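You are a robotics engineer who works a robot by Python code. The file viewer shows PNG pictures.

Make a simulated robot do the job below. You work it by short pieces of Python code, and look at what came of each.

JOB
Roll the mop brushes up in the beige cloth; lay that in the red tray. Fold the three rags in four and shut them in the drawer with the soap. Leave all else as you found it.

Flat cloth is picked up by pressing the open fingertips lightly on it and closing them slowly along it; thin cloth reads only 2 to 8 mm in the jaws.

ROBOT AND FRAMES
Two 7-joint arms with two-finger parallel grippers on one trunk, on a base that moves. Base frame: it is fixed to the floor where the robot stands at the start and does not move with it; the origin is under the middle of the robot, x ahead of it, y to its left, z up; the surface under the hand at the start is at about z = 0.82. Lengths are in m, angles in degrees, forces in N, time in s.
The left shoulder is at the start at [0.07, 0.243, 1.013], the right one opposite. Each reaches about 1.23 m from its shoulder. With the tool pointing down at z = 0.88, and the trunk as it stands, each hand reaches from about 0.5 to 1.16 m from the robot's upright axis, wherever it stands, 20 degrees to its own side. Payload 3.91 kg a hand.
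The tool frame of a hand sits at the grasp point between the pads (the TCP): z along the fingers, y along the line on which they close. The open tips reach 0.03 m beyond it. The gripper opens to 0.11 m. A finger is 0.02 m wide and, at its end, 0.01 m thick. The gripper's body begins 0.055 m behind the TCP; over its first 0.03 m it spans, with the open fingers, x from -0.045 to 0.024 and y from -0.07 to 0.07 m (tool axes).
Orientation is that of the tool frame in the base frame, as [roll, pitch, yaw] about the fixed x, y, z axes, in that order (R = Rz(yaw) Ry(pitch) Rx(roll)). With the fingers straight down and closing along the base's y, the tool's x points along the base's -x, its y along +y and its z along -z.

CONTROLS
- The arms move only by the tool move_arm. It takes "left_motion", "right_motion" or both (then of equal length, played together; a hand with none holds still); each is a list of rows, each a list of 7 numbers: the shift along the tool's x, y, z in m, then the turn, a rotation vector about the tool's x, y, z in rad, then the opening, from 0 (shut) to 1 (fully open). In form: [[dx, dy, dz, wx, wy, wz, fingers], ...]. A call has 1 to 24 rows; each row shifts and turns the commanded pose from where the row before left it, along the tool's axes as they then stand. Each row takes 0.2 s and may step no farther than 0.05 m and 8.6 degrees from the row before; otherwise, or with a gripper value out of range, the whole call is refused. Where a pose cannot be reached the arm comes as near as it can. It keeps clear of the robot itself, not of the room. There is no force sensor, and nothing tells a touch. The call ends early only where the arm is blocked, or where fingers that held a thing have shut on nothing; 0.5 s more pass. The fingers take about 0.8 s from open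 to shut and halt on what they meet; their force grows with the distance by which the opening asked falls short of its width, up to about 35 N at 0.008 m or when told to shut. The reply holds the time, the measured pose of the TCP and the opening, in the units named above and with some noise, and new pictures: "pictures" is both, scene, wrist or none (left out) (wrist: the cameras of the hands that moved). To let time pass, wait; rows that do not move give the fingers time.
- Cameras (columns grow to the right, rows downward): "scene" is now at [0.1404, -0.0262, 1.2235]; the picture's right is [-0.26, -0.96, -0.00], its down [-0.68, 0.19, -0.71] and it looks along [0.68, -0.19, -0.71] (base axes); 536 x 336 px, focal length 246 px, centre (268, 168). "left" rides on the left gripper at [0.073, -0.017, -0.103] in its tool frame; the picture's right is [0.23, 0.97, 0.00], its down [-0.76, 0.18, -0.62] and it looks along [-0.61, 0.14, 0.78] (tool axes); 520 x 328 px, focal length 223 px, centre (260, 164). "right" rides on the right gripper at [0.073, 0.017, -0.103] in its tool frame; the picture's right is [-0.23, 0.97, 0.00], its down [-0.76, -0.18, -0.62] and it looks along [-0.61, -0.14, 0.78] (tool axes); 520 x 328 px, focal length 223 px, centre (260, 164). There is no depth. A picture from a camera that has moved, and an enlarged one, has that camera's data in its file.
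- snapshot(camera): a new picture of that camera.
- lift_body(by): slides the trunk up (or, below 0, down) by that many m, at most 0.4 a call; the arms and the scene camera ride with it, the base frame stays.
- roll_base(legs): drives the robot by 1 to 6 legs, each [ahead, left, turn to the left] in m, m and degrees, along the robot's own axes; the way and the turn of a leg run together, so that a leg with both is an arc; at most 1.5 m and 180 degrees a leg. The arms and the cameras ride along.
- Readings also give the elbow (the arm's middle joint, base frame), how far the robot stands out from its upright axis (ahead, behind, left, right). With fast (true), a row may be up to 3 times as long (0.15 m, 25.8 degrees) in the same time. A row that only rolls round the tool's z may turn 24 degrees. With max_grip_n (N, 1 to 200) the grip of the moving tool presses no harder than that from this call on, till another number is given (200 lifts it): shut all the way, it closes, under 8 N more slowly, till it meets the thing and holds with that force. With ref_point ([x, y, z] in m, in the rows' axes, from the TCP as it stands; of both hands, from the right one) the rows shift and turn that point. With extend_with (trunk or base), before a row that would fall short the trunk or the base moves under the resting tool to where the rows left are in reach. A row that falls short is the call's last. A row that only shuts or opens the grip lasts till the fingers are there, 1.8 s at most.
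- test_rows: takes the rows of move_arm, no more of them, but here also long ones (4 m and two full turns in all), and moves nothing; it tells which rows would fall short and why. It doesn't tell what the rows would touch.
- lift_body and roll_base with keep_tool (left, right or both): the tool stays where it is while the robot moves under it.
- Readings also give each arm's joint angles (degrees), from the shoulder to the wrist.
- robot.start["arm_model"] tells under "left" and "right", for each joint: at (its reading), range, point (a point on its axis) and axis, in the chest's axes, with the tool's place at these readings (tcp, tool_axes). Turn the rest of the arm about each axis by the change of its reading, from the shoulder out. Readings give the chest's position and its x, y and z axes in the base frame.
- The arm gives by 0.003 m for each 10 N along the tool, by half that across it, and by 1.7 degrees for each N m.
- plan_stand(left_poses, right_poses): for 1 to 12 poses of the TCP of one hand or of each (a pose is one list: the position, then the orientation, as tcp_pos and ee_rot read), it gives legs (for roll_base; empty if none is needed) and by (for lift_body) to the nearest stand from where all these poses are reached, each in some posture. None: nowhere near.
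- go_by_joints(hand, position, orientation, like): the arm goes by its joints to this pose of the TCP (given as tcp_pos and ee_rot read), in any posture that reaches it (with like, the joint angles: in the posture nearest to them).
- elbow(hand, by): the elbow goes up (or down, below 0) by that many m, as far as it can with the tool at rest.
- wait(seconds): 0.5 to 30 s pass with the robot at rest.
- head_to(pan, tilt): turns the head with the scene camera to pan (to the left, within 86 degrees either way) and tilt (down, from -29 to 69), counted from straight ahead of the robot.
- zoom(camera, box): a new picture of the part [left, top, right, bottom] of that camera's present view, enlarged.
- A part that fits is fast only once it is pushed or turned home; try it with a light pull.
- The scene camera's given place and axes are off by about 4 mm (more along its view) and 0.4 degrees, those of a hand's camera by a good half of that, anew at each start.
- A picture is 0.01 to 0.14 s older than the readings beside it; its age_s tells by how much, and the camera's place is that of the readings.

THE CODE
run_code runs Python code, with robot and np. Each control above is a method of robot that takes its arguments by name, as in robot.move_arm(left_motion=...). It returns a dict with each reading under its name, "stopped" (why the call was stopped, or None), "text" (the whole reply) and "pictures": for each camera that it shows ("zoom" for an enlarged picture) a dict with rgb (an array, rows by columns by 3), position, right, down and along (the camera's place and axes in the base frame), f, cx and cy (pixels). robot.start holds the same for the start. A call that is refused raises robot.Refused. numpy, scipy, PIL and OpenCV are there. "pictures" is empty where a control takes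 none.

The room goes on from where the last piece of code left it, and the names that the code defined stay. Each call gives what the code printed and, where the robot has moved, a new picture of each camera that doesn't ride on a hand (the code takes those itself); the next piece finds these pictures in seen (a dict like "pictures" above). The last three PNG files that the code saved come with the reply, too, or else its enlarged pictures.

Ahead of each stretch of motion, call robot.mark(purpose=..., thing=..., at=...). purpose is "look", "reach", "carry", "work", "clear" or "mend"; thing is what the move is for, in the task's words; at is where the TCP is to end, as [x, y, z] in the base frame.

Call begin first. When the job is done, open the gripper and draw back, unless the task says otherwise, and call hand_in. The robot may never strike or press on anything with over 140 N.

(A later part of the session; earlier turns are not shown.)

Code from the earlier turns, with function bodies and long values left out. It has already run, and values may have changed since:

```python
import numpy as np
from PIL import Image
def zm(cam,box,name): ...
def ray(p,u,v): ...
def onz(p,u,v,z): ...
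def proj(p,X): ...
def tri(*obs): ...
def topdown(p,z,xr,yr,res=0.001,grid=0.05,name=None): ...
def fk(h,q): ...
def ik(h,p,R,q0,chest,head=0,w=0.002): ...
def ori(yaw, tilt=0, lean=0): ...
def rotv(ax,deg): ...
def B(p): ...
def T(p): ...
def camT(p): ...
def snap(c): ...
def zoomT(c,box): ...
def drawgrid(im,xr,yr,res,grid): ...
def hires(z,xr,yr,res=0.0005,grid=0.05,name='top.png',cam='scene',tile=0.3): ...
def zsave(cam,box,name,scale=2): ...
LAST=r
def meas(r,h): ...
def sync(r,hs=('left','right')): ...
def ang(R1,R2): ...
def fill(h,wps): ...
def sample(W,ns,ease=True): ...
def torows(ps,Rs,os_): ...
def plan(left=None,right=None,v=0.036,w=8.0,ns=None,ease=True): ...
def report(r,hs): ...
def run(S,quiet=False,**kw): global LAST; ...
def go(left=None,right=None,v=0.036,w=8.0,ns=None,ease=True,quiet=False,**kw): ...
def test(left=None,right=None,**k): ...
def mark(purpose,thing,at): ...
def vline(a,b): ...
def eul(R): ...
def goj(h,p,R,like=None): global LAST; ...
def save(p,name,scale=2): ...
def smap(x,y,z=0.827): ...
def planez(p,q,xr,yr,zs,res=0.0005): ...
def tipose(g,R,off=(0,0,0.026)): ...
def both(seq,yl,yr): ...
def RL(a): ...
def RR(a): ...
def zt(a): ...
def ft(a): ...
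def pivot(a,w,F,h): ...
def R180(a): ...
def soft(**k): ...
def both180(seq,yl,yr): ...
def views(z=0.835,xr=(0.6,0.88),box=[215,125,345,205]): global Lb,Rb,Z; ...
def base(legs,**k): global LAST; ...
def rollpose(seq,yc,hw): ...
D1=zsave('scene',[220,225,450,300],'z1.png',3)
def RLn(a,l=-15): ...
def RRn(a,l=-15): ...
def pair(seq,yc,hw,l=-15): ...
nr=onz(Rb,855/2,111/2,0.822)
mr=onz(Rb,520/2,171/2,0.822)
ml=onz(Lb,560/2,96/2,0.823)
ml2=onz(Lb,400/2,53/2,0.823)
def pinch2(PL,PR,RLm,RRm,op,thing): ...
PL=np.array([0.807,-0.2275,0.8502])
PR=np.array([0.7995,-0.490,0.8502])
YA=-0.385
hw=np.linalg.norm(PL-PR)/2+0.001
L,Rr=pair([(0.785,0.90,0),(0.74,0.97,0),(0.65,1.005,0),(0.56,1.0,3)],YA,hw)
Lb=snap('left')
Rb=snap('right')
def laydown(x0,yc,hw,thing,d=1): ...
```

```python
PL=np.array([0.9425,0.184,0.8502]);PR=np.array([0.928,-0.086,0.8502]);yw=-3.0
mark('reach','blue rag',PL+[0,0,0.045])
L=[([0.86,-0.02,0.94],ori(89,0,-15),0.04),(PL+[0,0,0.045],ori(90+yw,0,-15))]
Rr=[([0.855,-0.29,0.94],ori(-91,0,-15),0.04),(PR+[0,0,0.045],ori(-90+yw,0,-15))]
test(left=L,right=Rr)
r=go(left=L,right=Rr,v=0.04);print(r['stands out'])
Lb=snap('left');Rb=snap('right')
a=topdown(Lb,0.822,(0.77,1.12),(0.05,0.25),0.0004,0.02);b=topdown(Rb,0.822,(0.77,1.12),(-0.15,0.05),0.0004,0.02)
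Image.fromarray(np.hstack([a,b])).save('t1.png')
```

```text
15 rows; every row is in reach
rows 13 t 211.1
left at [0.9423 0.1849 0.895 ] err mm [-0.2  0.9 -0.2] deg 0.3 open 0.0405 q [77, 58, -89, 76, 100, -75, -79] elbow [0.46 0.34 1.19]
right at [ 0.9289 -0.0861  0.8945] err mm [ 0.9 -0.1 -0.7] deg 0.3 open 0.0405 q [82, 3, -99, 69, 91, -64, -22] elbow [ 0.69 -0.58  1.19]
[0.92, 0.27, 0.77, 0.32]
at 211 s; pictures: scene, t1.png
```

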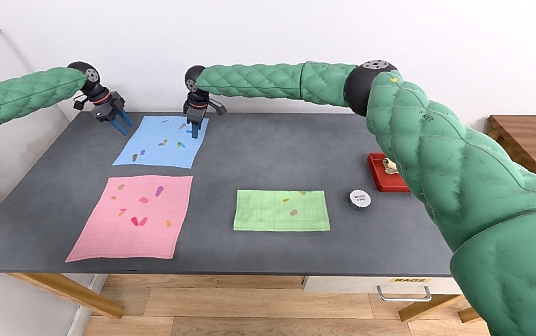

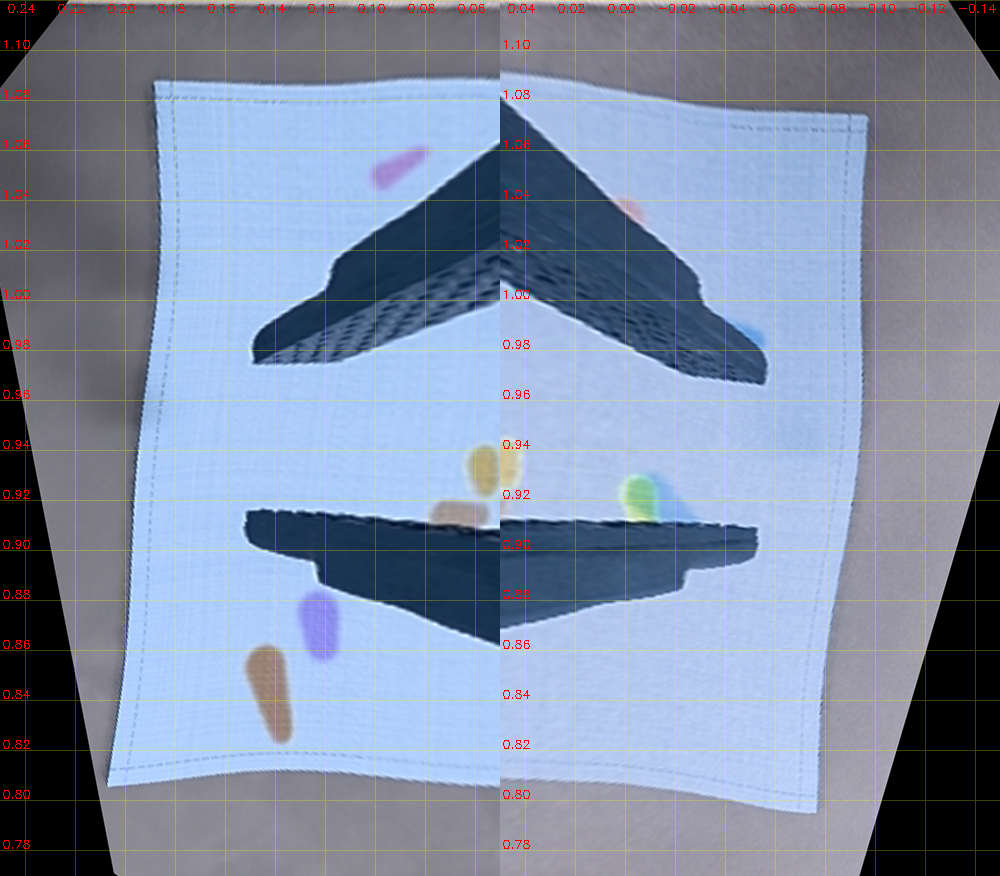

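```python
PL=np.array([0.940,0.187,0.8502]);PR=np.array([0.928,-0.086,0.8502]);yw=-2.5
r=pinch2(PL,PR,ori(90+yw,0,-15),ori(-90+yw,0,-15),0.04,'fold the blue rag in half')
hw=np.linalg.norm(PL-PR)/2+0.001;yc=(PL[1]+PR[1])/2
L=[(PL+[0,0,0.05],None,0.0),([0.928,yc+hw-0.01,0.98],RLn(0)),([0.86,-0.15+hw,1.01],),([0.745,YA+hw+0.015,1.005],),([0.735,YA+hw,0.995],RLn(3))]
Rr=[(PR+[0,0,0.05],None,0.0),([0.926,yc-hw-0.01,0.98],RRn(0)),([0.86,-0.15-hw,1.01],),([0.745,YA-hw+0.015,1.005],),([0.735,YA-hw,0.995],RRn(3))]
mark('work','fold the blue rag in half',L[-1][0])
r=soft(left=L,right=Rr,v=[0.018,0.025,0.034,0.034,0.012])
Lb=snap('left');Rb=snap('right')
Image.fromarray(np.hstack([Lb['rgb'],Rb['rgb']])).resize((1768,558),Image.LANCZOS).save('lr.png')
Z=zsave('scene',[180,90,380,230],'z1.png')
```

```text
rows 5 t 212.5
left at [0.9388 0.1879 0.8522] err mm [-1.2  0.9  2. ] deg 0.3 open 0.0405 q [73, 58, -88, 74, 100, -72, -80] elbow [0.46 0.33 1.17]
right at [ 0.9294 -0.0869  0.8529] err mm [ 1.4 -0.9  2.7] deg 0.3 open 0.0405 q [80, 2, -100, 66, 90, -62, -23] elbow [ 0.69 -0.57  1.16]
rows 8 t 215.9
left at [0.9397 0.1875 0.8522] err mm [-0.3  0.5  2. ] deg 0.3 open 0.0022 q [73, 58, -88, 74, 100, -72, -80] elbow [0.46 0.33 1.17]
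right at [ 0.9293 -0.0868  0.8528] err mm [ 1.3 -0.8  2.6] deg 0.2 open 0.0022 q [80, 2, -100, 66, 90, -62, -23] elbow [ 0.69 -0.57  1.16]
rows 24 t 221.8
left at [ 0.7355 -0.2475  0.9937] err mm [ 0.5 -0.1 -1.3] deg 0.2 open 0.0024 q [82, 47, -90, 119, 90, -74, -19] elbow [0.54 0.26 1.21]
right at [ 0.7352 -0.5231  0.9939] err mm [ 0.2 -0.5 -1.1] deg 0.1 open 0.0024 q [90, 55, -99, 120, 94, -69, -26] elbow [ 0.5  -1.01  1.26]
at 222 s; pictures: scene, lr.png, z1.png
```

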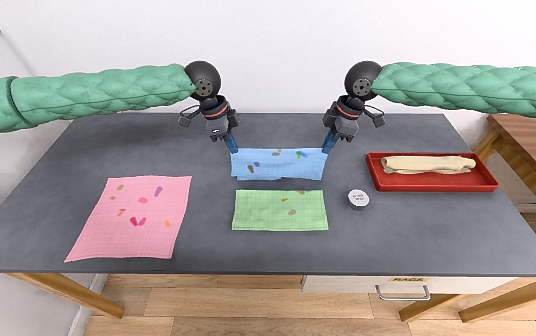

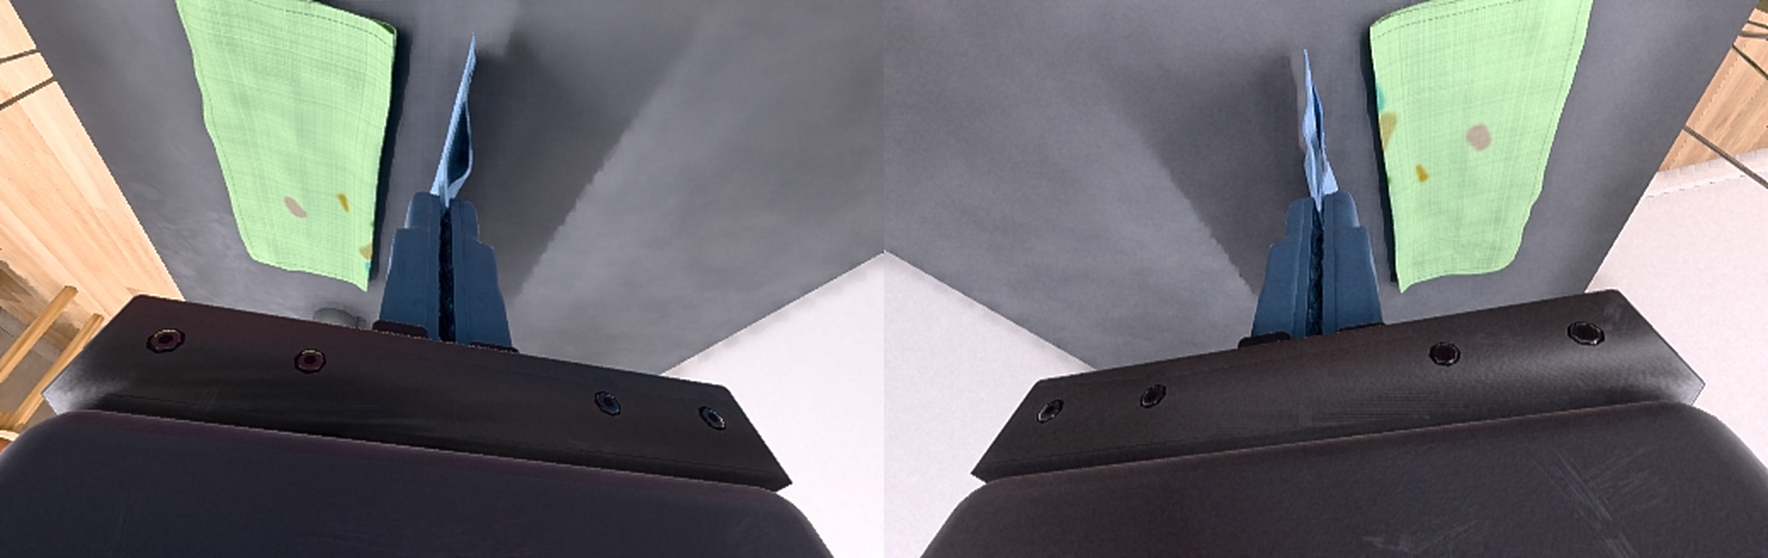

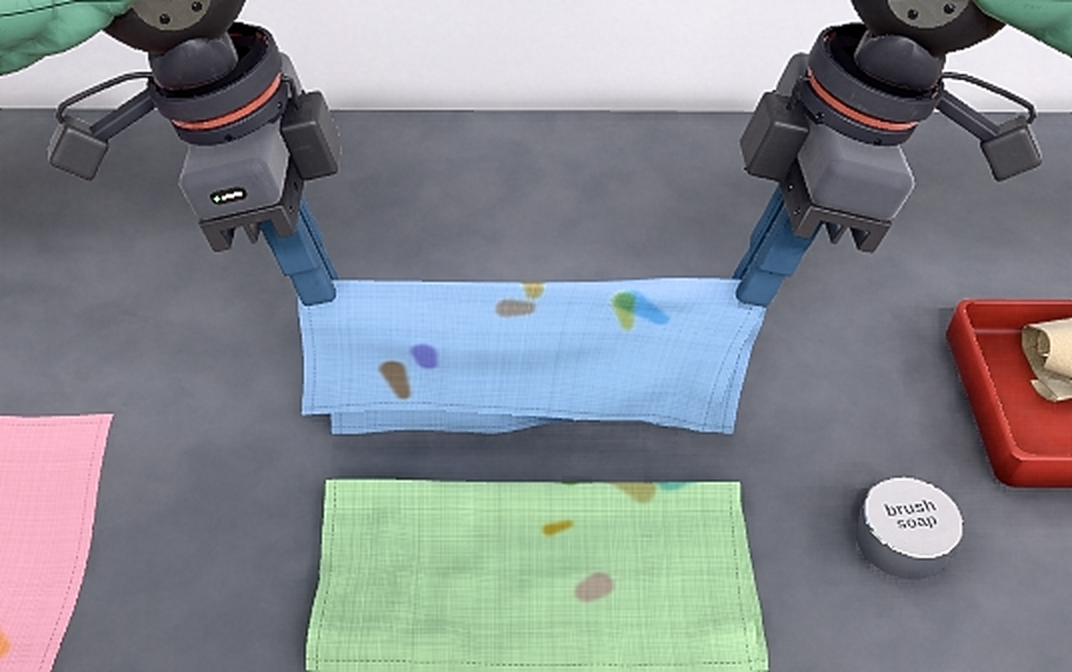

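```python
r=laydown(0.735,YA,hw,'fold the blue rag in half')
hires(0.824,(0.68,0.92),(-0.57,-0.20),res=0.0004,grid=0.02,name='t2.png',tile=0.4);
PL=np.array([0.602,0.176,0.8502]);PR=np.array([0.614,-0.092,0.8502]);yw=2.0
print(ik('left',PL,ori(92,0,-15),LAST['left_joint angles'],T(LAST['chest position'])))
mark('reach','pink rag',PL+[0,0,0.045])
L=[([0.76,-0.02,0.945],RLn(10),0.04),(PL+[0,0,0.045],ori(90+yw,0,-15))]
Rr=[([0.765,-0.29,0.945],RRn(10),0.04),(PR+[0,0,0.045],ori(-90+yw,0,-15))]
r=go(left=L,right=Rr,v=0.04);print(r['stands out'])
Lb=snap('left');Rb=snap('right')
a=topdown(Lb,0.822,(0.44,0.79),(0.05,0.25),0.0004,0.02);b=topdown(Rb,0.822,(0.44,0.79),(-0.15,0.05),0.0004,0.02)
Image.fromarray(np.hstack([a,b])).save('t1.png')
```

```text
rows 14 t 225.3
left at [ 0.8762 -0.247   0.8563] err mm [ 1.2  0.4 -0.7] deg 0.3 open 0.0024 q [73, 27, -92, 69, 123, -101, -41] elbow [0.63 0.11 1.12]
right at [ 0.8751 -0.5233  0.8567] err mm [ 0.1 -0.6 -0.3] deg 0.3 open 0.0024 q [78, 32, -101, 71, 128, -99, -47] elbow [ 0.62 -0.85  1.16]
rows 6 t 227.9
left at [ 0.9204 -0.2462  0.9144] err mm [ 0.4  1.2 -0.6] deg 0.4 open 0.0164 q [78, 30, -91, 75, 113, -91, -42] elbow [0.63 0.13 1.17]
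right at [ 0.9204 -0.5231  0.9148] err mm [ 0.4 -0.5 -0.2] deg 0.2 open 0.0164 q [84, 35, -100, 76, 119, -88, -48] elbow [ 0.62 -0.87  1.21]
(array([ 70.4732,  89.3526, -98.5104, 118.4379,  90.2074, -58.506 ,
       -62.5959]), np.float64(3.0603742616641463e-06), array([0.1977, 0.4362, 1.2434]))
rows 15 t 232.0
left at [0.6002 0.1759 0.8949] err mm [-1.8 -0.1 -0.3] deg 0.4 open 0.0405 q [70, 91, -92, 121, 92, -63, -61] elbow [0.17 0.44 1.25]
right at [ 0.6144 -0.0918  0.8949] err mm [ 0.4  0.2 -0.3] deg 0.2 open 0.0405 q [87, 7, -107, 110, 76, -60, 14] elbow [ 0.7  -0.62  1.22]
[0.7, 0.27, 0.87, 0.35]
at 232 s; pictures: scene, t2.png, t1.png
```

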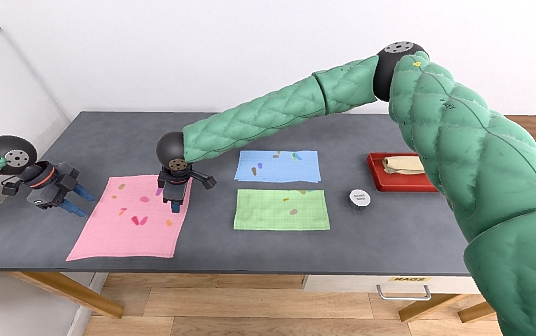

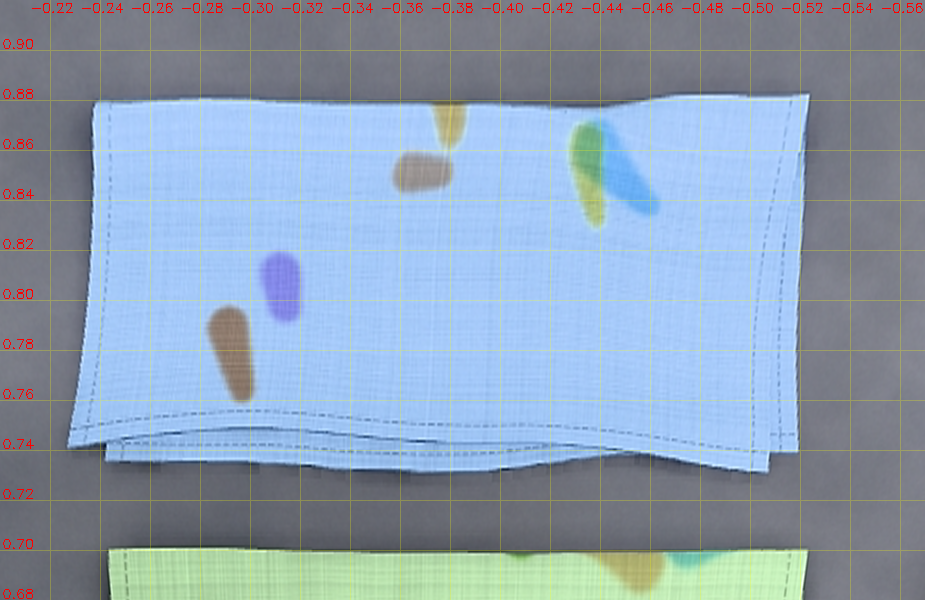

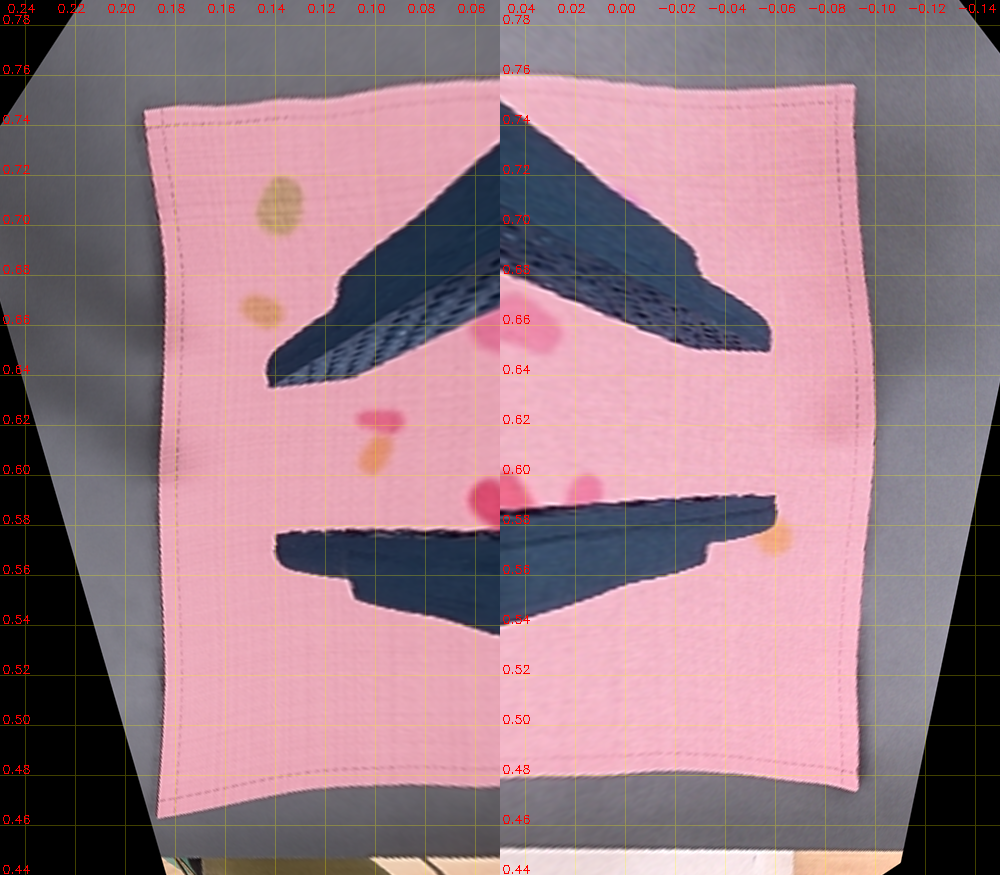

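```python
PL=np.array([0.6065,0.178,0.8502]);PR=np.array([0.612,-0.092,0.8502]);yw=1.2
r=pinch2(PL,PR,ori(90+yw,0,-15),ori(-90+yw,0,-15),0.04,'fold the pink rag in half')
hw=np.linalg.norm(PL-PR)/2+0.001;yc=(PL[1]+PR[1])/2;YP=-0.065
L=[(PL+[0,0,0.05],None,0.0),([0.60,yc+hw-0.015,0.98],RLn(0)),([0.575,YP+hw+0.01,1.0],),([0.565,YP+hw,0.995],RLn(3))]
Rr=[(PR+[0,0,0.05],None,0.0),([0.60,yc-hw-0.015,0.98],RRn(0)),([0.575,YP-hw+0.01,1.0],),([0.565,YP-hw,0.995],RRn(3))]
print(ik('left',L[-1][0],RLn(3),LAST['left_joint angles'],T(LAST['chest position'])))
mark('work','fold the pink rag in half',L[-1][0])
r=soft(left=L,right=Rr,v=[0.018,0.025,0.025,0.012]);print(r['stands out'])
Lb=snap('left');Rb=snap('right')
Image.fromarray(np.hstack([Lb['rgb'],Rb['rgb']])).resize((1768,558),Image.LANCZOS).save('lr.png')
Z=zsave('scene',[40,130,260,280],'z1.png')
```

```text
rows 5 t 233.3
left at [0.6046 0.1776 0.8523] err mm [-1.9 -0.4  2.1] deg 0.4 open 0.0405 q [67, 89, -94, 119, 90, -60, -63] elbow [0.19 0.43 1.24]
right at [ 0.6122 -0.092   0.8528] err mm [ 0.2 -0.   2.6] deg 0.3 open 0.0405 q [84, 7, -109, 108, 73, -59, 16] elbow [ 0.69 -0.62  1.19]
rows 8 t 237.3
left at [0.6053 0.1775 0.8523] err mm [-1.2 -0.5  2.1] deg 0.3 open 0.0024 q [67, 89, -93, 119, 90, -59, -63] elbow [0.19 0.43 1.24]
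right at [ 0.6127 -0.0915  0.8528] err mm [0.7 0.5 2.6] deg 0.2 open 0.0025 q [84, 6, -109, 108, 73, -59, 15] elbow [ 0.69 -0.61  1.19]
(array([ 74.5646,  89.0314, -86.2546, 133.2616,  95.139 , -73.9701,
       -47.5491]), np.float64(1.0823488358292014e-06), array([0.1983, 0.4422, 1.2513]))
rows 13 t 240.6
left at [0.5644 0.0702 0.9949] err mm [-0.6 -0.8 -0.1] deg 0.1 open 0.0024 q [72, 90, -83, 134, 95, -74, -48] elbow [0.19 0.43 1.26]
right at [ 0.5643 -0.2006  0.995 ] err mm [-0.7  0.4  0. ] deg 0.5 open 0.0024 q [93, 19, -103, 126, 82, -63, 19] elbow [ 0.68 -0.73  1.28]
[0.68, 0.27, 0.87, 0.46]
at 241 s; pictures: scene, lr.png, z1.png
```

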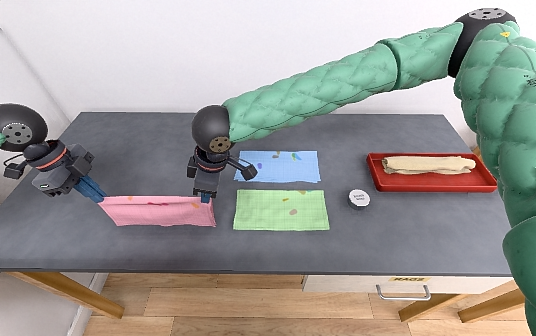

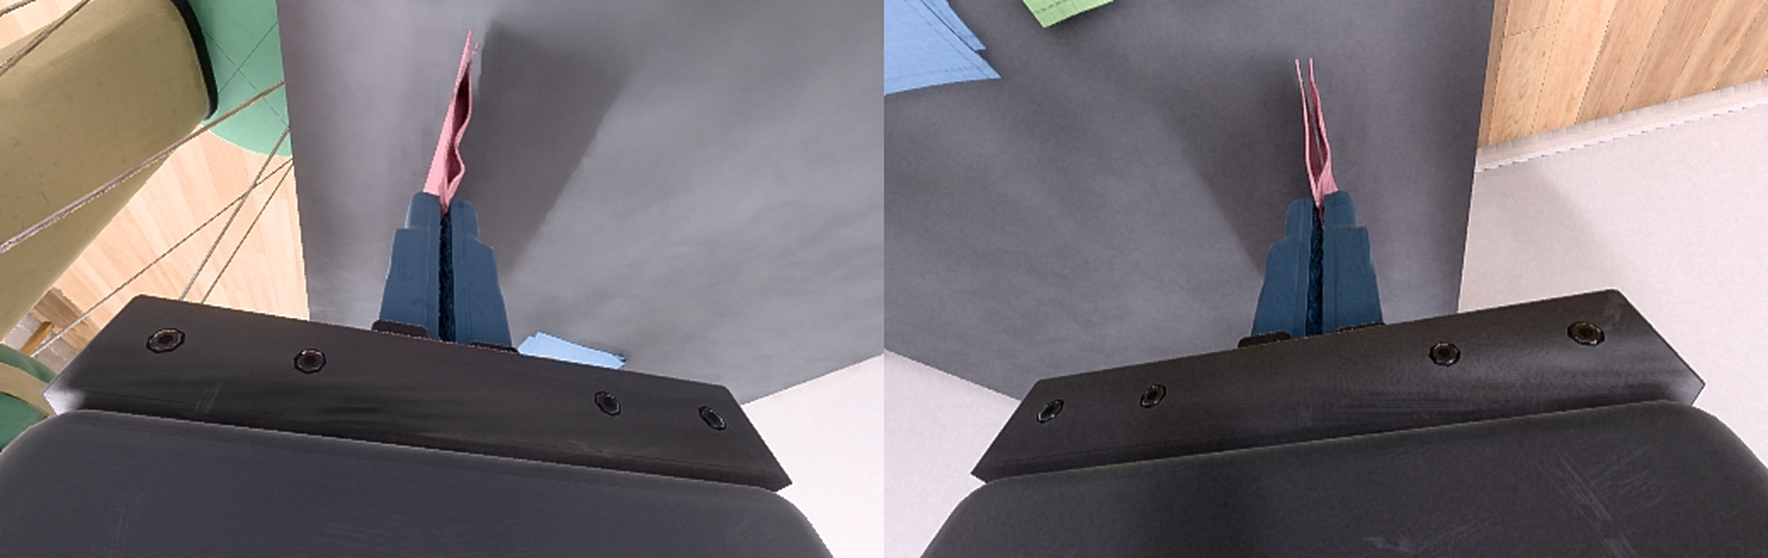

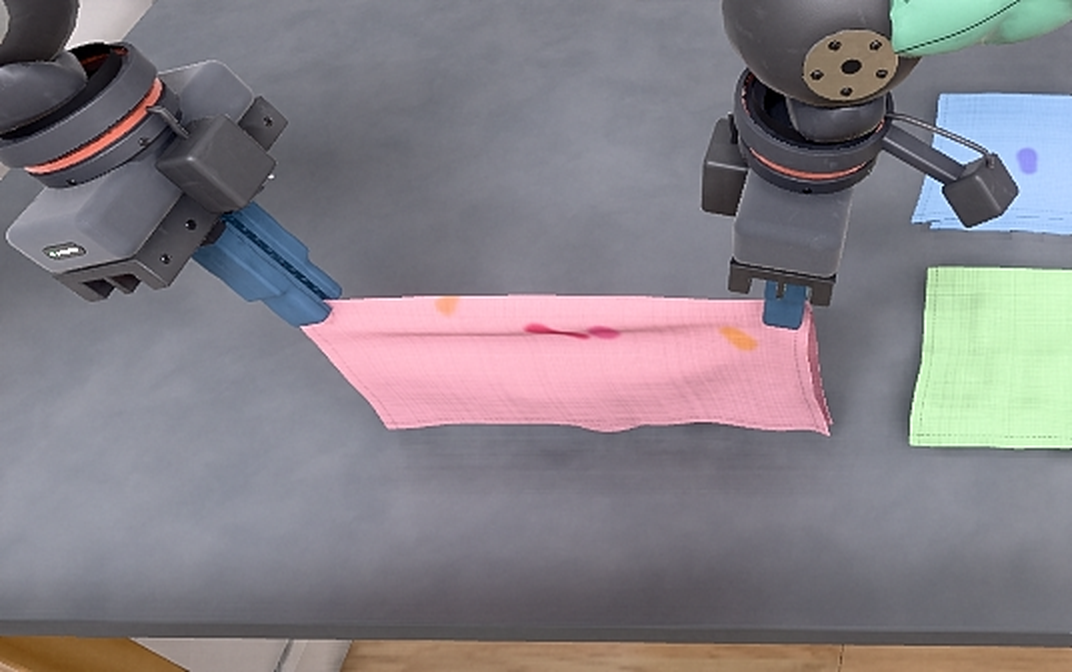

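```python
r=laydown(0.565,YP,hw,'fold the pink rag in half')
hires(0.824,(0.50,0.92),(-0.57,0.12),res=0.0005,grid=0.05,name='t1.png',tile=0.4);
```

```text
rows 14 t 244.5
left at [0.7038 0.0702 0.8562] err mm [-1.2 -0.8 -0.8] deg 0.3 open 0.0024 q [72, 61, -96, 93, 119, -102, -52] elbow [0.43 0.35 1.17]
right at [ 0.7048 -0.2015  0.8564] err mm [-0.2 -0.4 -0.6] deg 0.3 open 0.0024 q [73, 17, -97, 87, 126, -80, -21] elbow [ 0.66 -0.71  1.1 ]
rows 6 t 247.8
left at [0.7494 0.0709 0.9149] err mm [-0.6 -0.1 -0.1] deg 0.2 open 0.0164 q [77, 64, -92, 98, 111, -93, -54] elbow [0.41 0.36 1.2 ]
right at [ 0.7512 -0.2014  0.914 ] err mm [ 1.2 -0.3 -1. ] deg 0.3 open 0.0164 q [81, 18, -98, 92, 114, -73, -18] elbow [ 0.67 -0.72  1.18]
at 248 s; pictures: scene, t1.png
```

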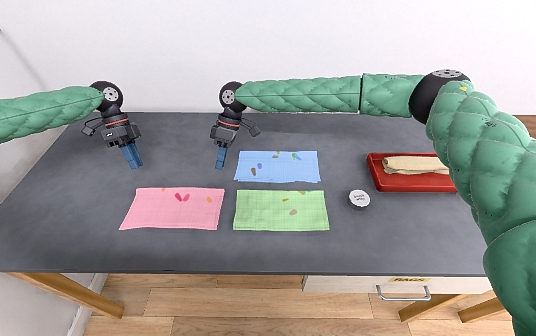

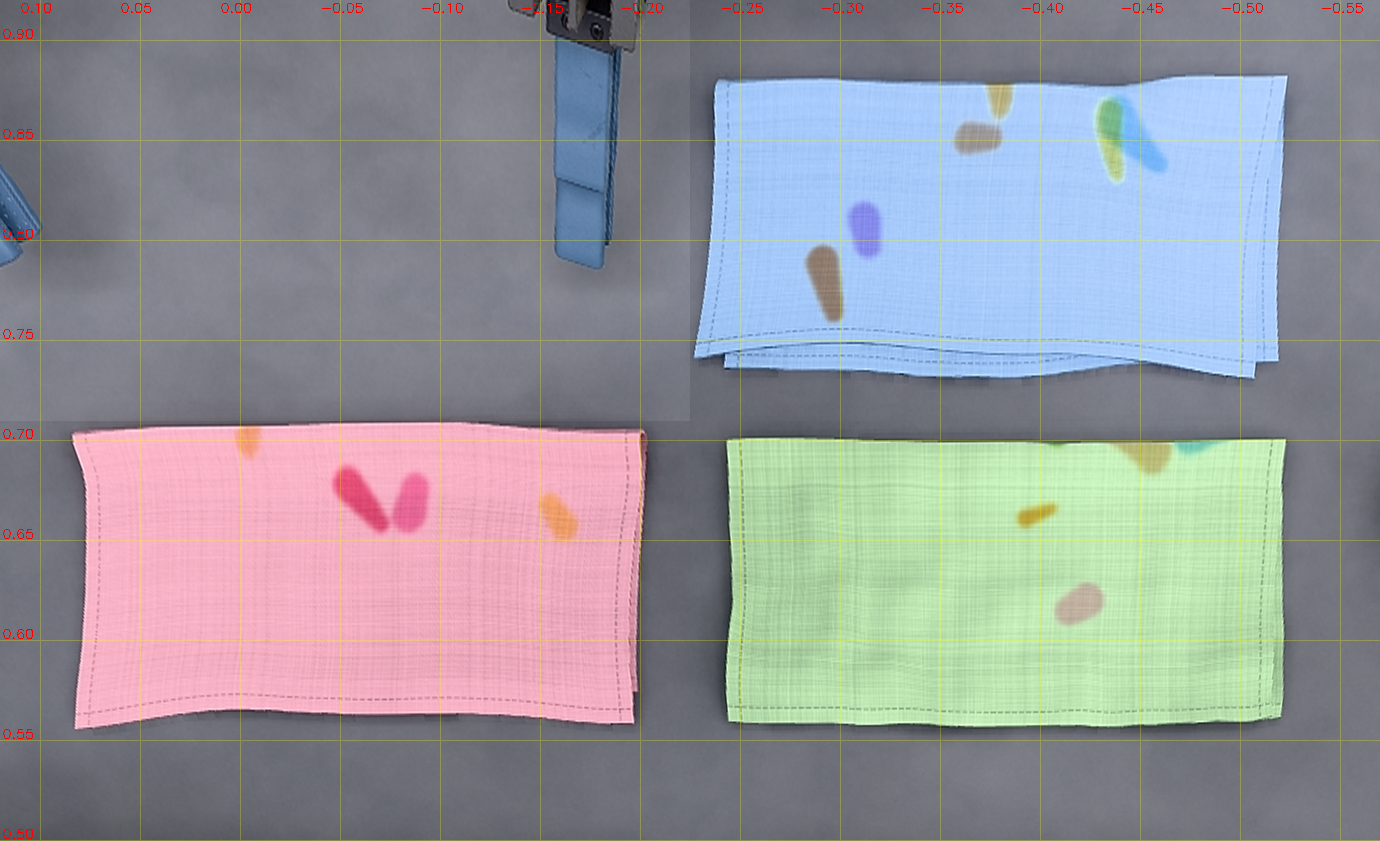

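```python
mark('reach','drawer handle',[0.35,-0.742,0.755])
r=base([[-0.26,-0.24,0]])
r=robot.head_to(pan=0,tilt=56);LAST=r;sync(r)
HB=np.array([0.412,-0.742,0.697]);aH=-52
Ph=HB-zt(aH)*0.018
Rr=[([0.40,-0.60,0.92],RR(-5),0.03),([0.32,-0.72,0.83],RR(-38),0.034),(Ph-zt(aH)*0.06,RR(aH))]
test(right=Rr+[(Ph,),(Ph+[-0.33,0,0],)])
ch=T(r['chest position']);print(ch)
q=r['right_joint angles']
for p in (Ph,Ph+[-0.15,0,0],Ph+[-0.33,0,0]):
    q,e,el=ik('right',p,RR(aH),q,ch);print(q.round(0),round(e,3),el.round(2))
```

```text
None [-0.1386, -0.6038, 4.1] [-0.1762 -0.5939  0.    ] [0.83, 0.27, 0.8, 0.45]
26 rows; every row is in reach
[-0.1608 -0.5886  1.2635]
[  60.   45. -117.  122.  -10.  -78.   21.] 0.0 [ 0.25 -1.19  1.05]
[  52.   46. -122.  132.  -22.  -91.   23.] 0.0 [ 0.2  -1.2   1.01]
[  38.   43. -131.  137.  -39. -106.   24.] 0.0 [ 0.14 -1.18  0.93]
at 252 s; pictures: scene
```

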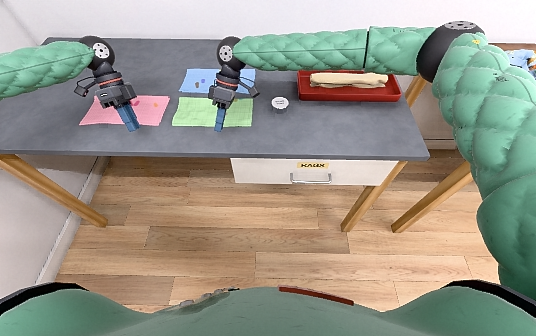

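```python
mark('reach','drawer handle',Ph-zt(aH)*0.06)
r=go(right=Rr,v=0.035,max_grip_n=200)
Rb=snap('right');save(Rb,'rb.png')
Z=zsave('scene',[260,140,380,215],'z1.png')
```

```text
rows 14 t 255.6
right at [ 0.3514 -0.7425  0.744 ] err mm [ 0.8 -0.5 -1. ] deg 0.2 open 0.0335 q [68, 44, -126, 130, -10, -86, 27] elbow [ 0.28 -1.18  1.09]
at 256 s; pictures: scene, rb.png, z1.png
```

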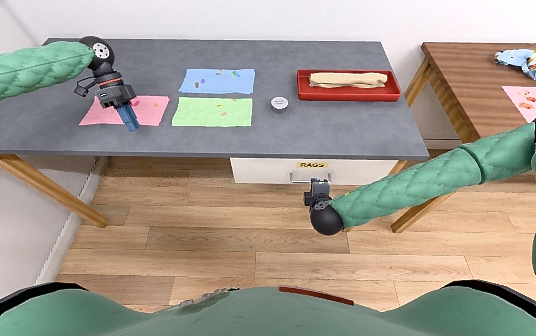

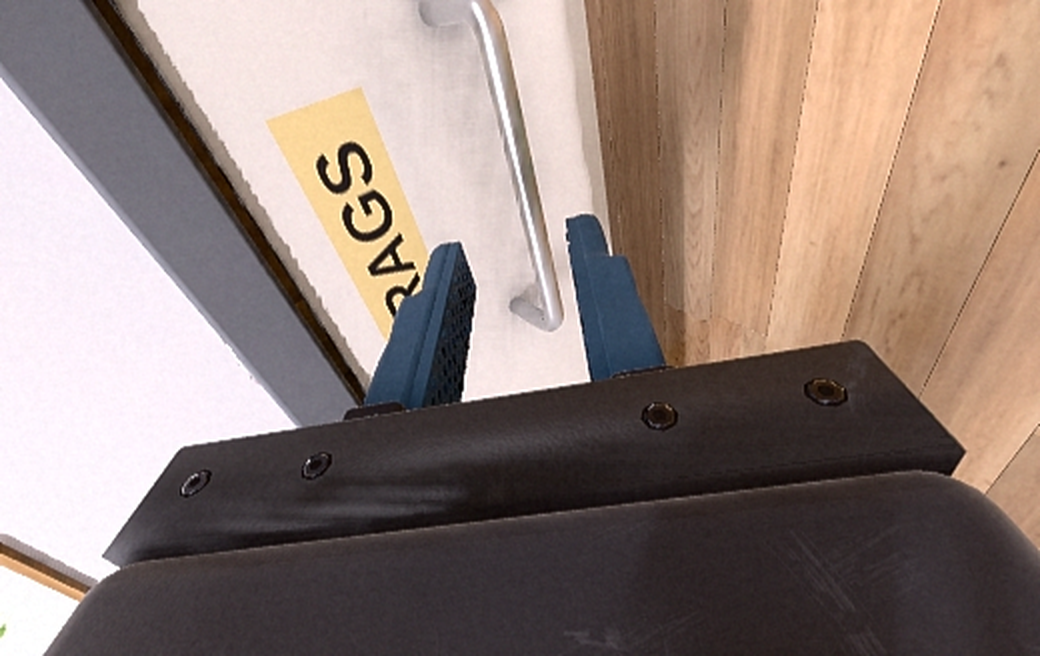

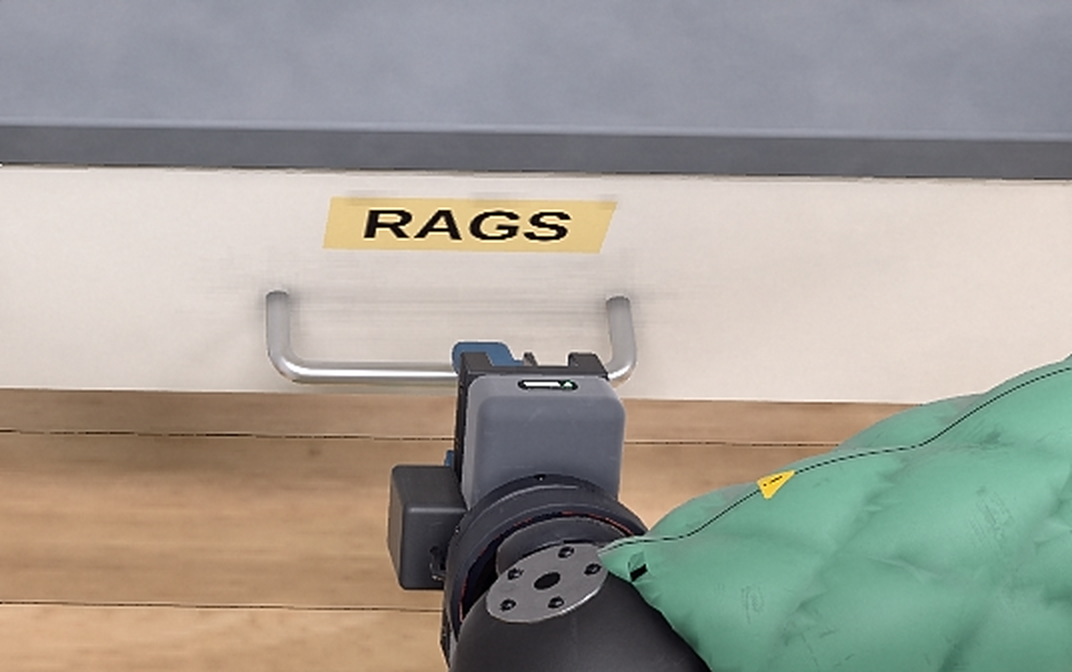

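```python
print('rootL',tri((Rb,520/2,306/2),(Z,276/2,297/2),(D1,587/3,493/3)),'rootR',tri((Rb,430/2,12/2),(Z,618/2,302/2),(D1,898/3,493/3)))
def planeof(p,a,b):
    o,d1=ray(p,*a);_,d2=ray(p,*b);n=np.cross(d1,d2);return o,n/np.linalg.norm(n)
o1,n1=planeof(Rb,(496/2,50/2),(551/2,300/2));o2,n2=planeof(Z,(310/2,372/2),(445/2,374/2))
y=-0.742
print('bar',np.linalg.solve(np.array([n1[[0,2]],n2[[0,2]]]),[n1@o1-n1[1]*y,n2@o2-n2[1]*y]))
o3,n3=planeof(D1,(630/3,573/3),(890/3,574/3))
print('bar',np.linalg.solve(np.array([n1[[0,2]],n3[[0,2]]]),[n1@o1-n1[1]*y,n3@o3-n3[1]*y]))
```

```text
rootL (array([ 0.4494, -0.6677,  0.6905]), [0.0011, 0.0012, 0.0014]) rootR (array([ 0.4503, -0.8102,  0.6904]), [0.0018, 0.0016, 0.0006])
bar [0.4151 0.6895]
bar [0.4143 0.6901]
at 256 s; pictures: none, as the robot has not moved
```

```python
HB=np.array([0.4147,-0.740,0.690]);Ph=HB-zt(aH)*0.016
mark('reach','drawer handle',Ph)
r=go(right=[(Ph-zt(aH)*0.03,None,0.028),(Ph,)],v=[0.018,0.012],quiet=True)
r=go(right=[(None,None,0.0)])
mark('work','pull the drawer open',Ph+[-0.22,0,0])
r=go(right=[(Ph+[-0.02,0,0],)],v=0.007)
r=go(right=[(Ph+[-0.22,0,0],)],v=0.022)
Z=zsave('scene',[200,130,440,280],'z1.png',3)
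```

```text
rows 1 t 257.9
right at [ 0.403  -0.7412  0.6991] err mm [ 0.9 -1.2 -0.8] deg 0.4 open 0.0097 q [67, 42, -125, 122, -9, -80, 28] elbow [ 0.29 -1.17  1.08]
rows 3 t 258.9
right at [ 0.3882 -0.741   0.699 ] err mm [ 6.1 -1.  -0.9] deg 0.7 open 0.0098 q [66, 42, -125, 123, -11, -82, 28] elbow [ 0.28 -1.17  1.07]
rows 10 t 261.3
right at [ 0.1886 -0.7393  0.699 ] err mm [ 6.5  0.7 -0.9] deg 0.8 open 0.0098 q [45, 46, -122, 134, -30, -97, 23] elbow [ 0.18 -1.19  0.97]
at 261 s; pictures: scene, z1.png
```

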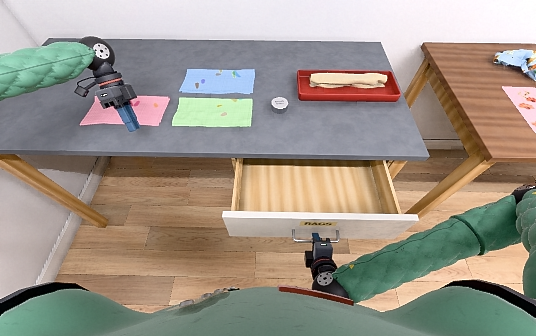

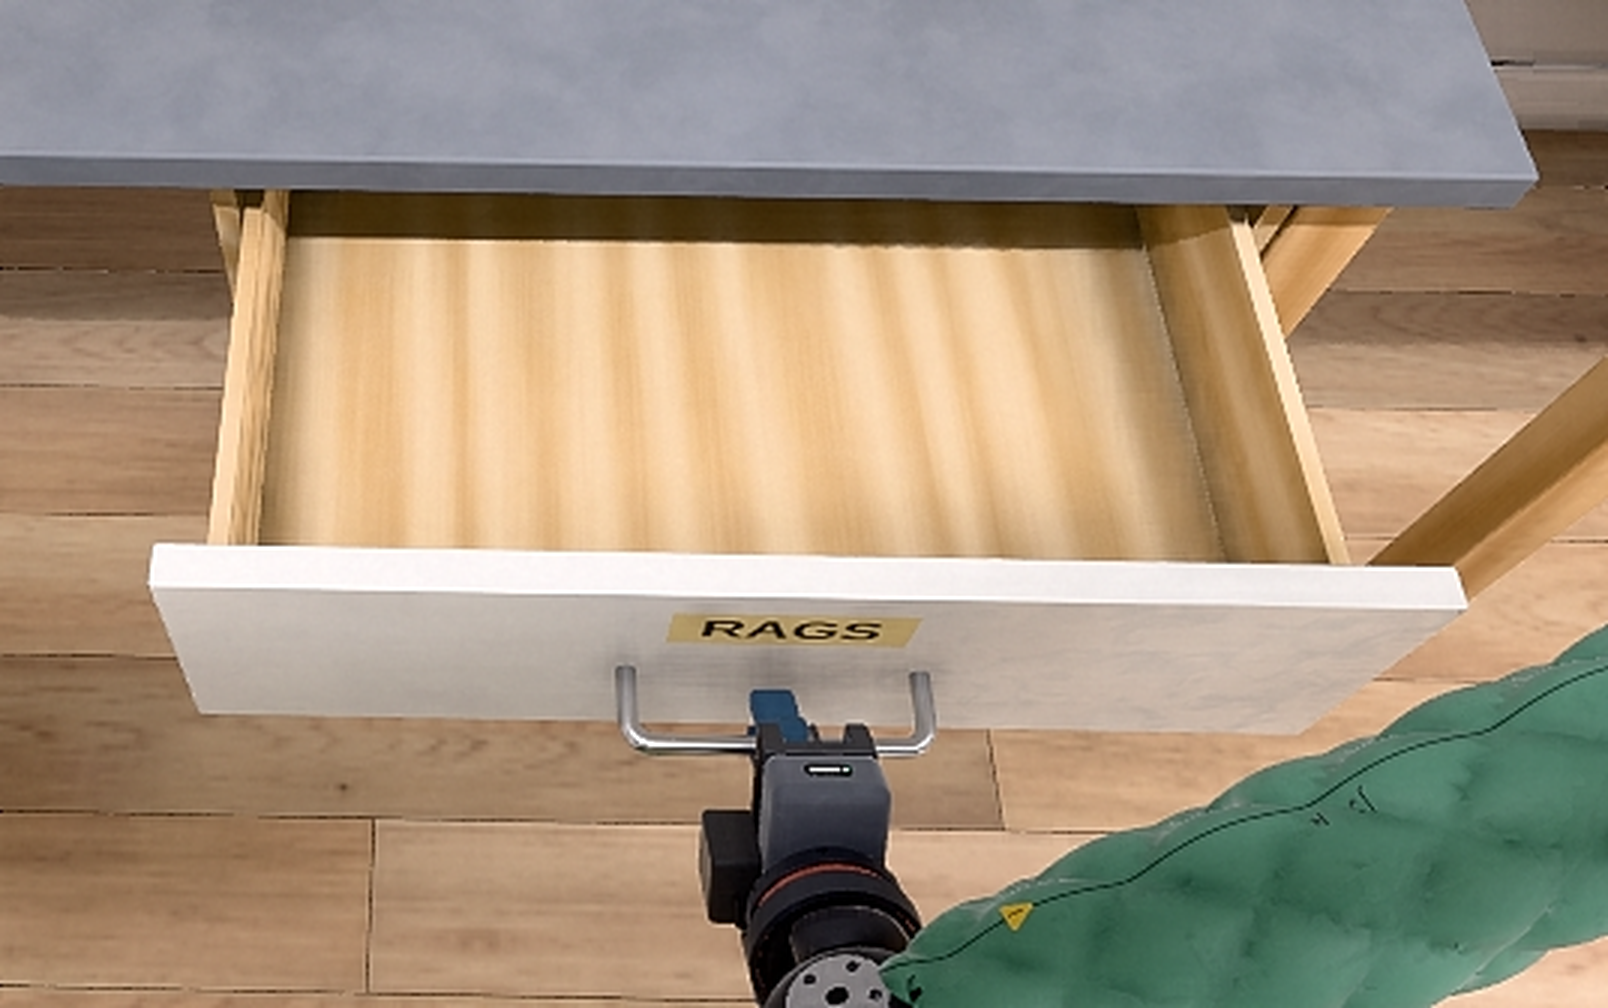

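```python
mark('work','pull the drawer open',Ph+[-0.35,0,0])
for d in (0.245,0.265,0.285,0.30,0.315,0.33,0.345,0.36):
    r=soft(right=[(Ph+[-d,0,0],)],v=0.013,quiet=True,ease=False)
    p,_,o=meas(r,'right');lag=p[0]-(Ph[0]-d);print(d,round(lag,4),p,o,r['right_joint angles'])
    if lag>0.0095 or r['stopped']: break
Z=zsave('scene',[200,130,440,300],'z1.png',3)
```

```text
0.245 0.0053 [ 0.1624 -0.7391  0.699 ] 0.0098 [40.7, 46.4, -120.5, 134.8, -32.9, -97.7, 20.9]
0.265 0.0053 [ 0.1424 -0.7389  0.699 ] 0.0098 [37.6, 46.7, -119.7, 135.3, -35.4, -98.3, 19.8]
0.285 0.0063 [ 0.1233 -0.7389  0.699 ] 0.0098 [34.8, 46.9, -119.0, 135.6, -37.9, -99.0, 18.9]
0.3 0.0054 [ 0.1075 -0.7386  0.699 ] 0.0098 [31.9, 47.3, -118.0, 135.9, -40.1, -99.3, 17.9]
0.315 0.0053 [ 0.0924 -0.7386  0.699 ] 0.0098 [30.5, 47.2, -118.6, 136.1, -41.9, -100.2, 17.9]
0.33 0.0053 [ 0.0774 -0.7384  0.6991] 0.0098 [26.5, 47.9, -116.2, 136.2, -44.3, -99.6, 16.2]
0.345 0.0058 [ 0.0629 -0.7383  0.6991] 0.0098 [25.2, 47.7, -116.7, 136.2, -46.0, -100.4, 16.2]
0.36 0.0057 [ 0.0477 -0.7382  0.6991] 0.0098 [21.1, 48.3, -114.3, 136.2, -48.6, -99.6, 14.6]
at 268 s; pictures: scene, z1.png
```

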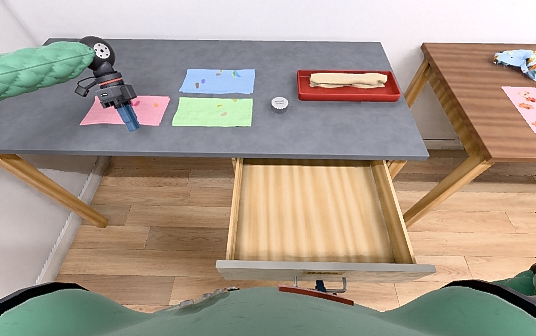

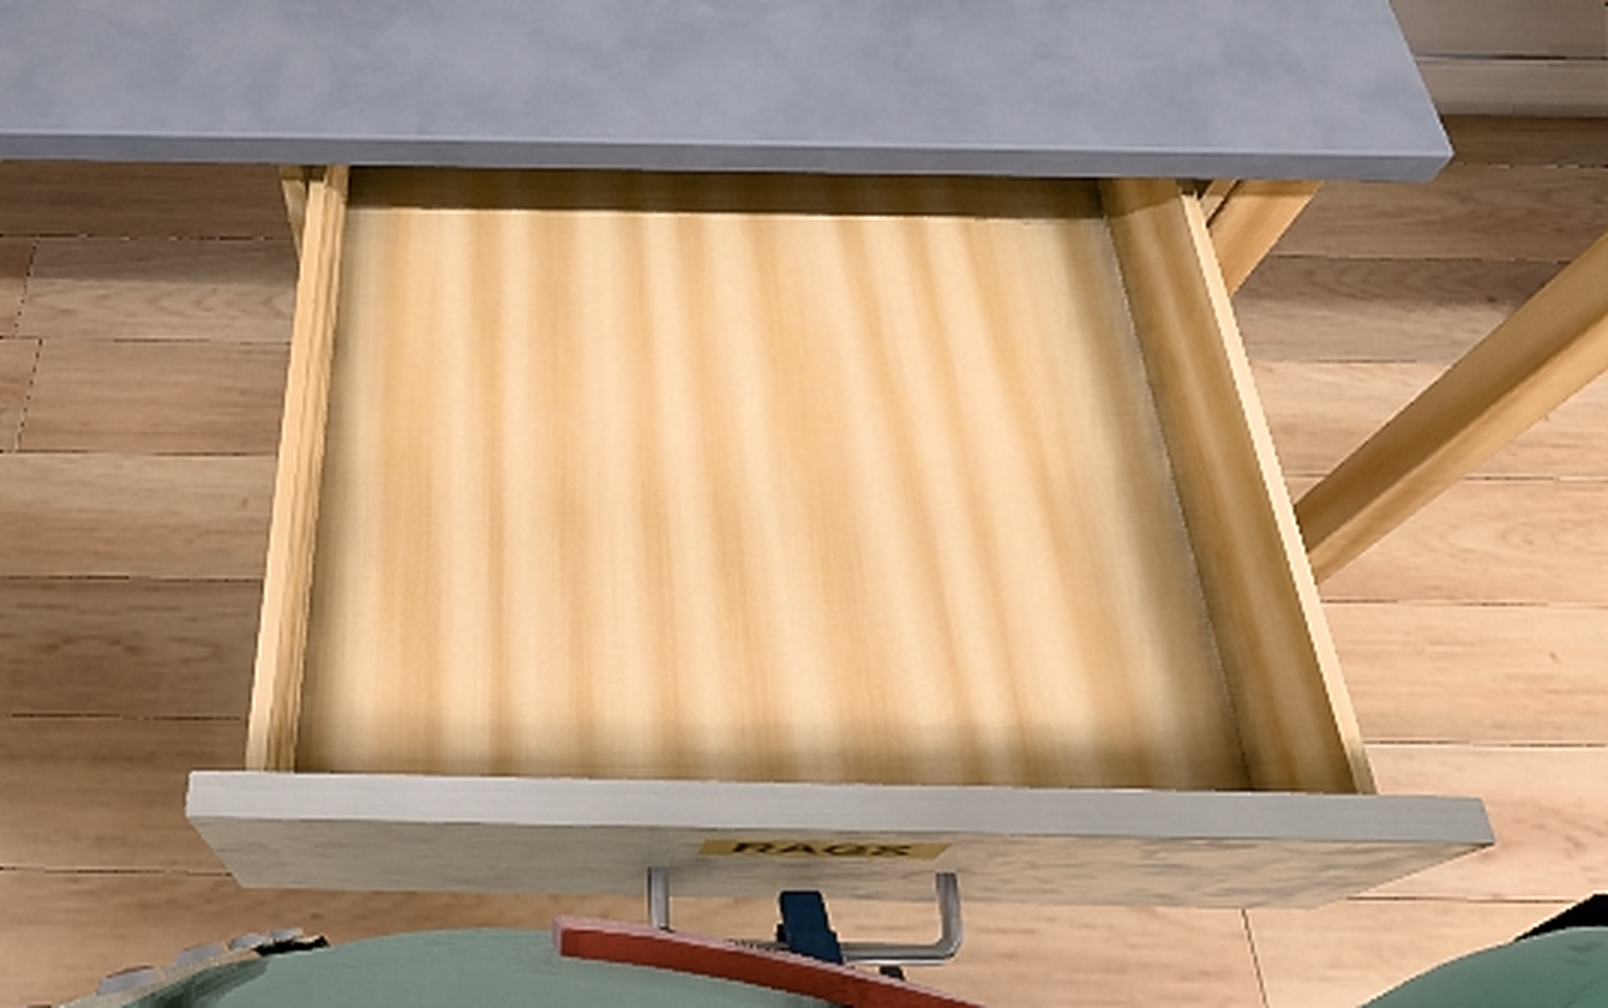

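```python
r=soft(right=[(Ph+[-0.3555,0,0],)],quiet=True)
ZD=Z
P=np.array([0.63,-0.386,0.85])
mark('reach','green rag',P+[0,0,0.06])
r=go(left=[([0.57,-0.29,0.945],ori(140,0,-5),0.05),(P+[0,0,0.075],ori(180),0.06)],v=0.035)
Lb=snap('left');save(Lb,'lb.png')
topdown(Lb,0.824,(0.52,0.76),(-0.57,-0.20),0.0004,0.02,'t1.png');
```

```text
rows 13 t 272.1
left at [ 0.6297 -0.3867  0.9249] err mm [-0.3 -0.7 -0.1] deg 0.2 open 0.0603 q [81, 42, -93, 97, 82, -82, 55] elbow [ 0.31 -0.01  1.2 ]
at 272 s; pictures: scene, lb.png, t1.png
```

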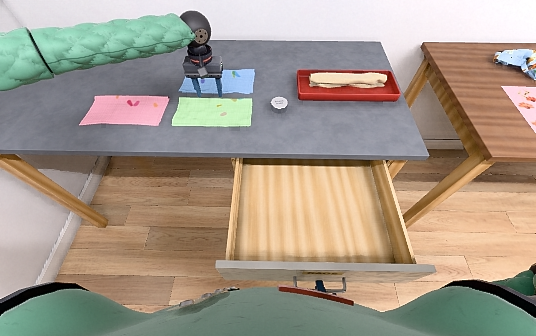

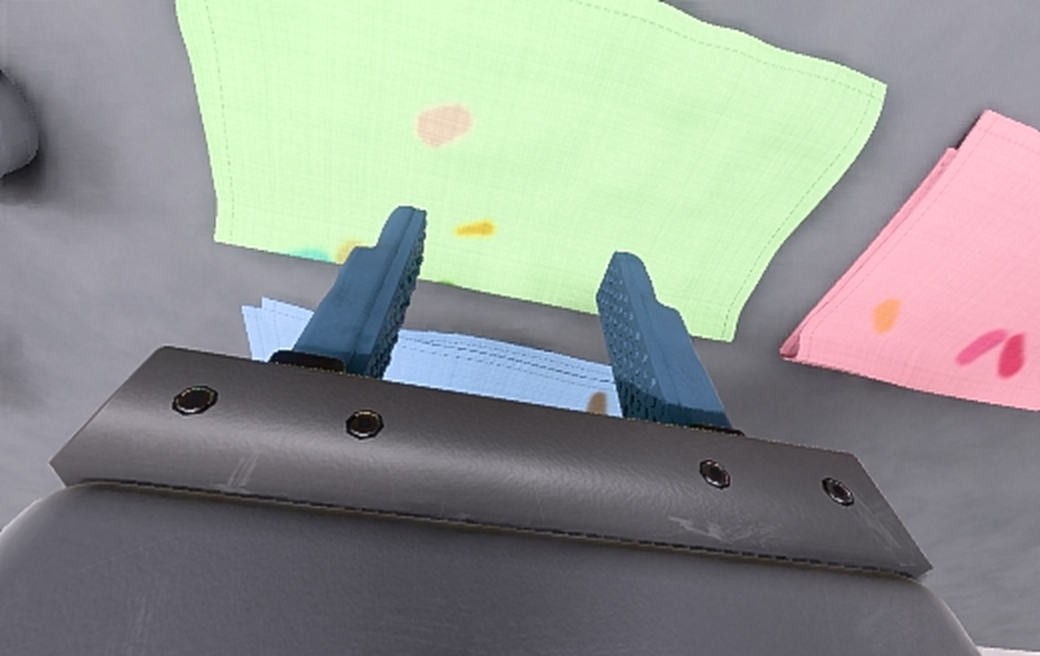

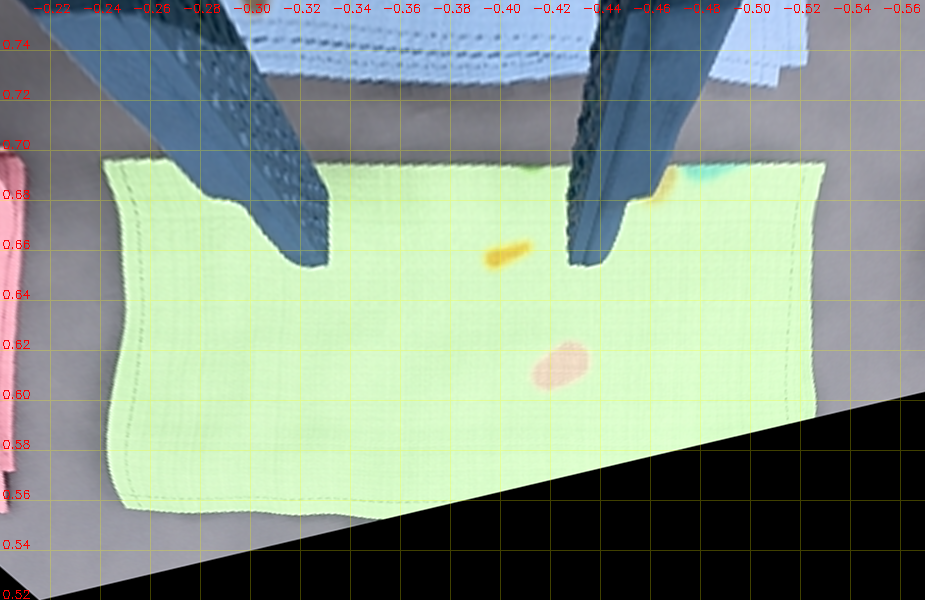

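```python
P=np.array([0.624,-0.390,0.8502])
mark('reach','green rag',P)
r=go(left=[(P+[0,0,0.012],),(P,)],v=[0.022,0.005])
mark('work','fold the green rag in four',P)
r=soft(left=[(P,None,0.006),(None,None,0.0)],ns=[11,1],ease=False,max_grip_n=25)
Lb=snap('left');save(Lb,'lb.png')
Z=zsave('scene',[160,80,265,145],'z1.png')
```

```text
rows 6 t 273.8
left at [ 0.6237 -0.391   0.8514] err mm [-0.3 -1.   1.2] deg 0.1 open 0.0603 q [77, 41, -95, 95, 78, -77, 55] elbow [ 0.31 -0.02  1.16]
rows 12 t 277.7
left at [ 0.6245 -0.3909  0.8513] err mm [ 0.5 -0.9  1.1] deg 0.1 open 0.0108 q [77, 41, -95, 95, 78, -77, 55] elbow [ 0.31 -0.02  1.16]
at 278 s; pictures: scene, lb.png, z1.png
```

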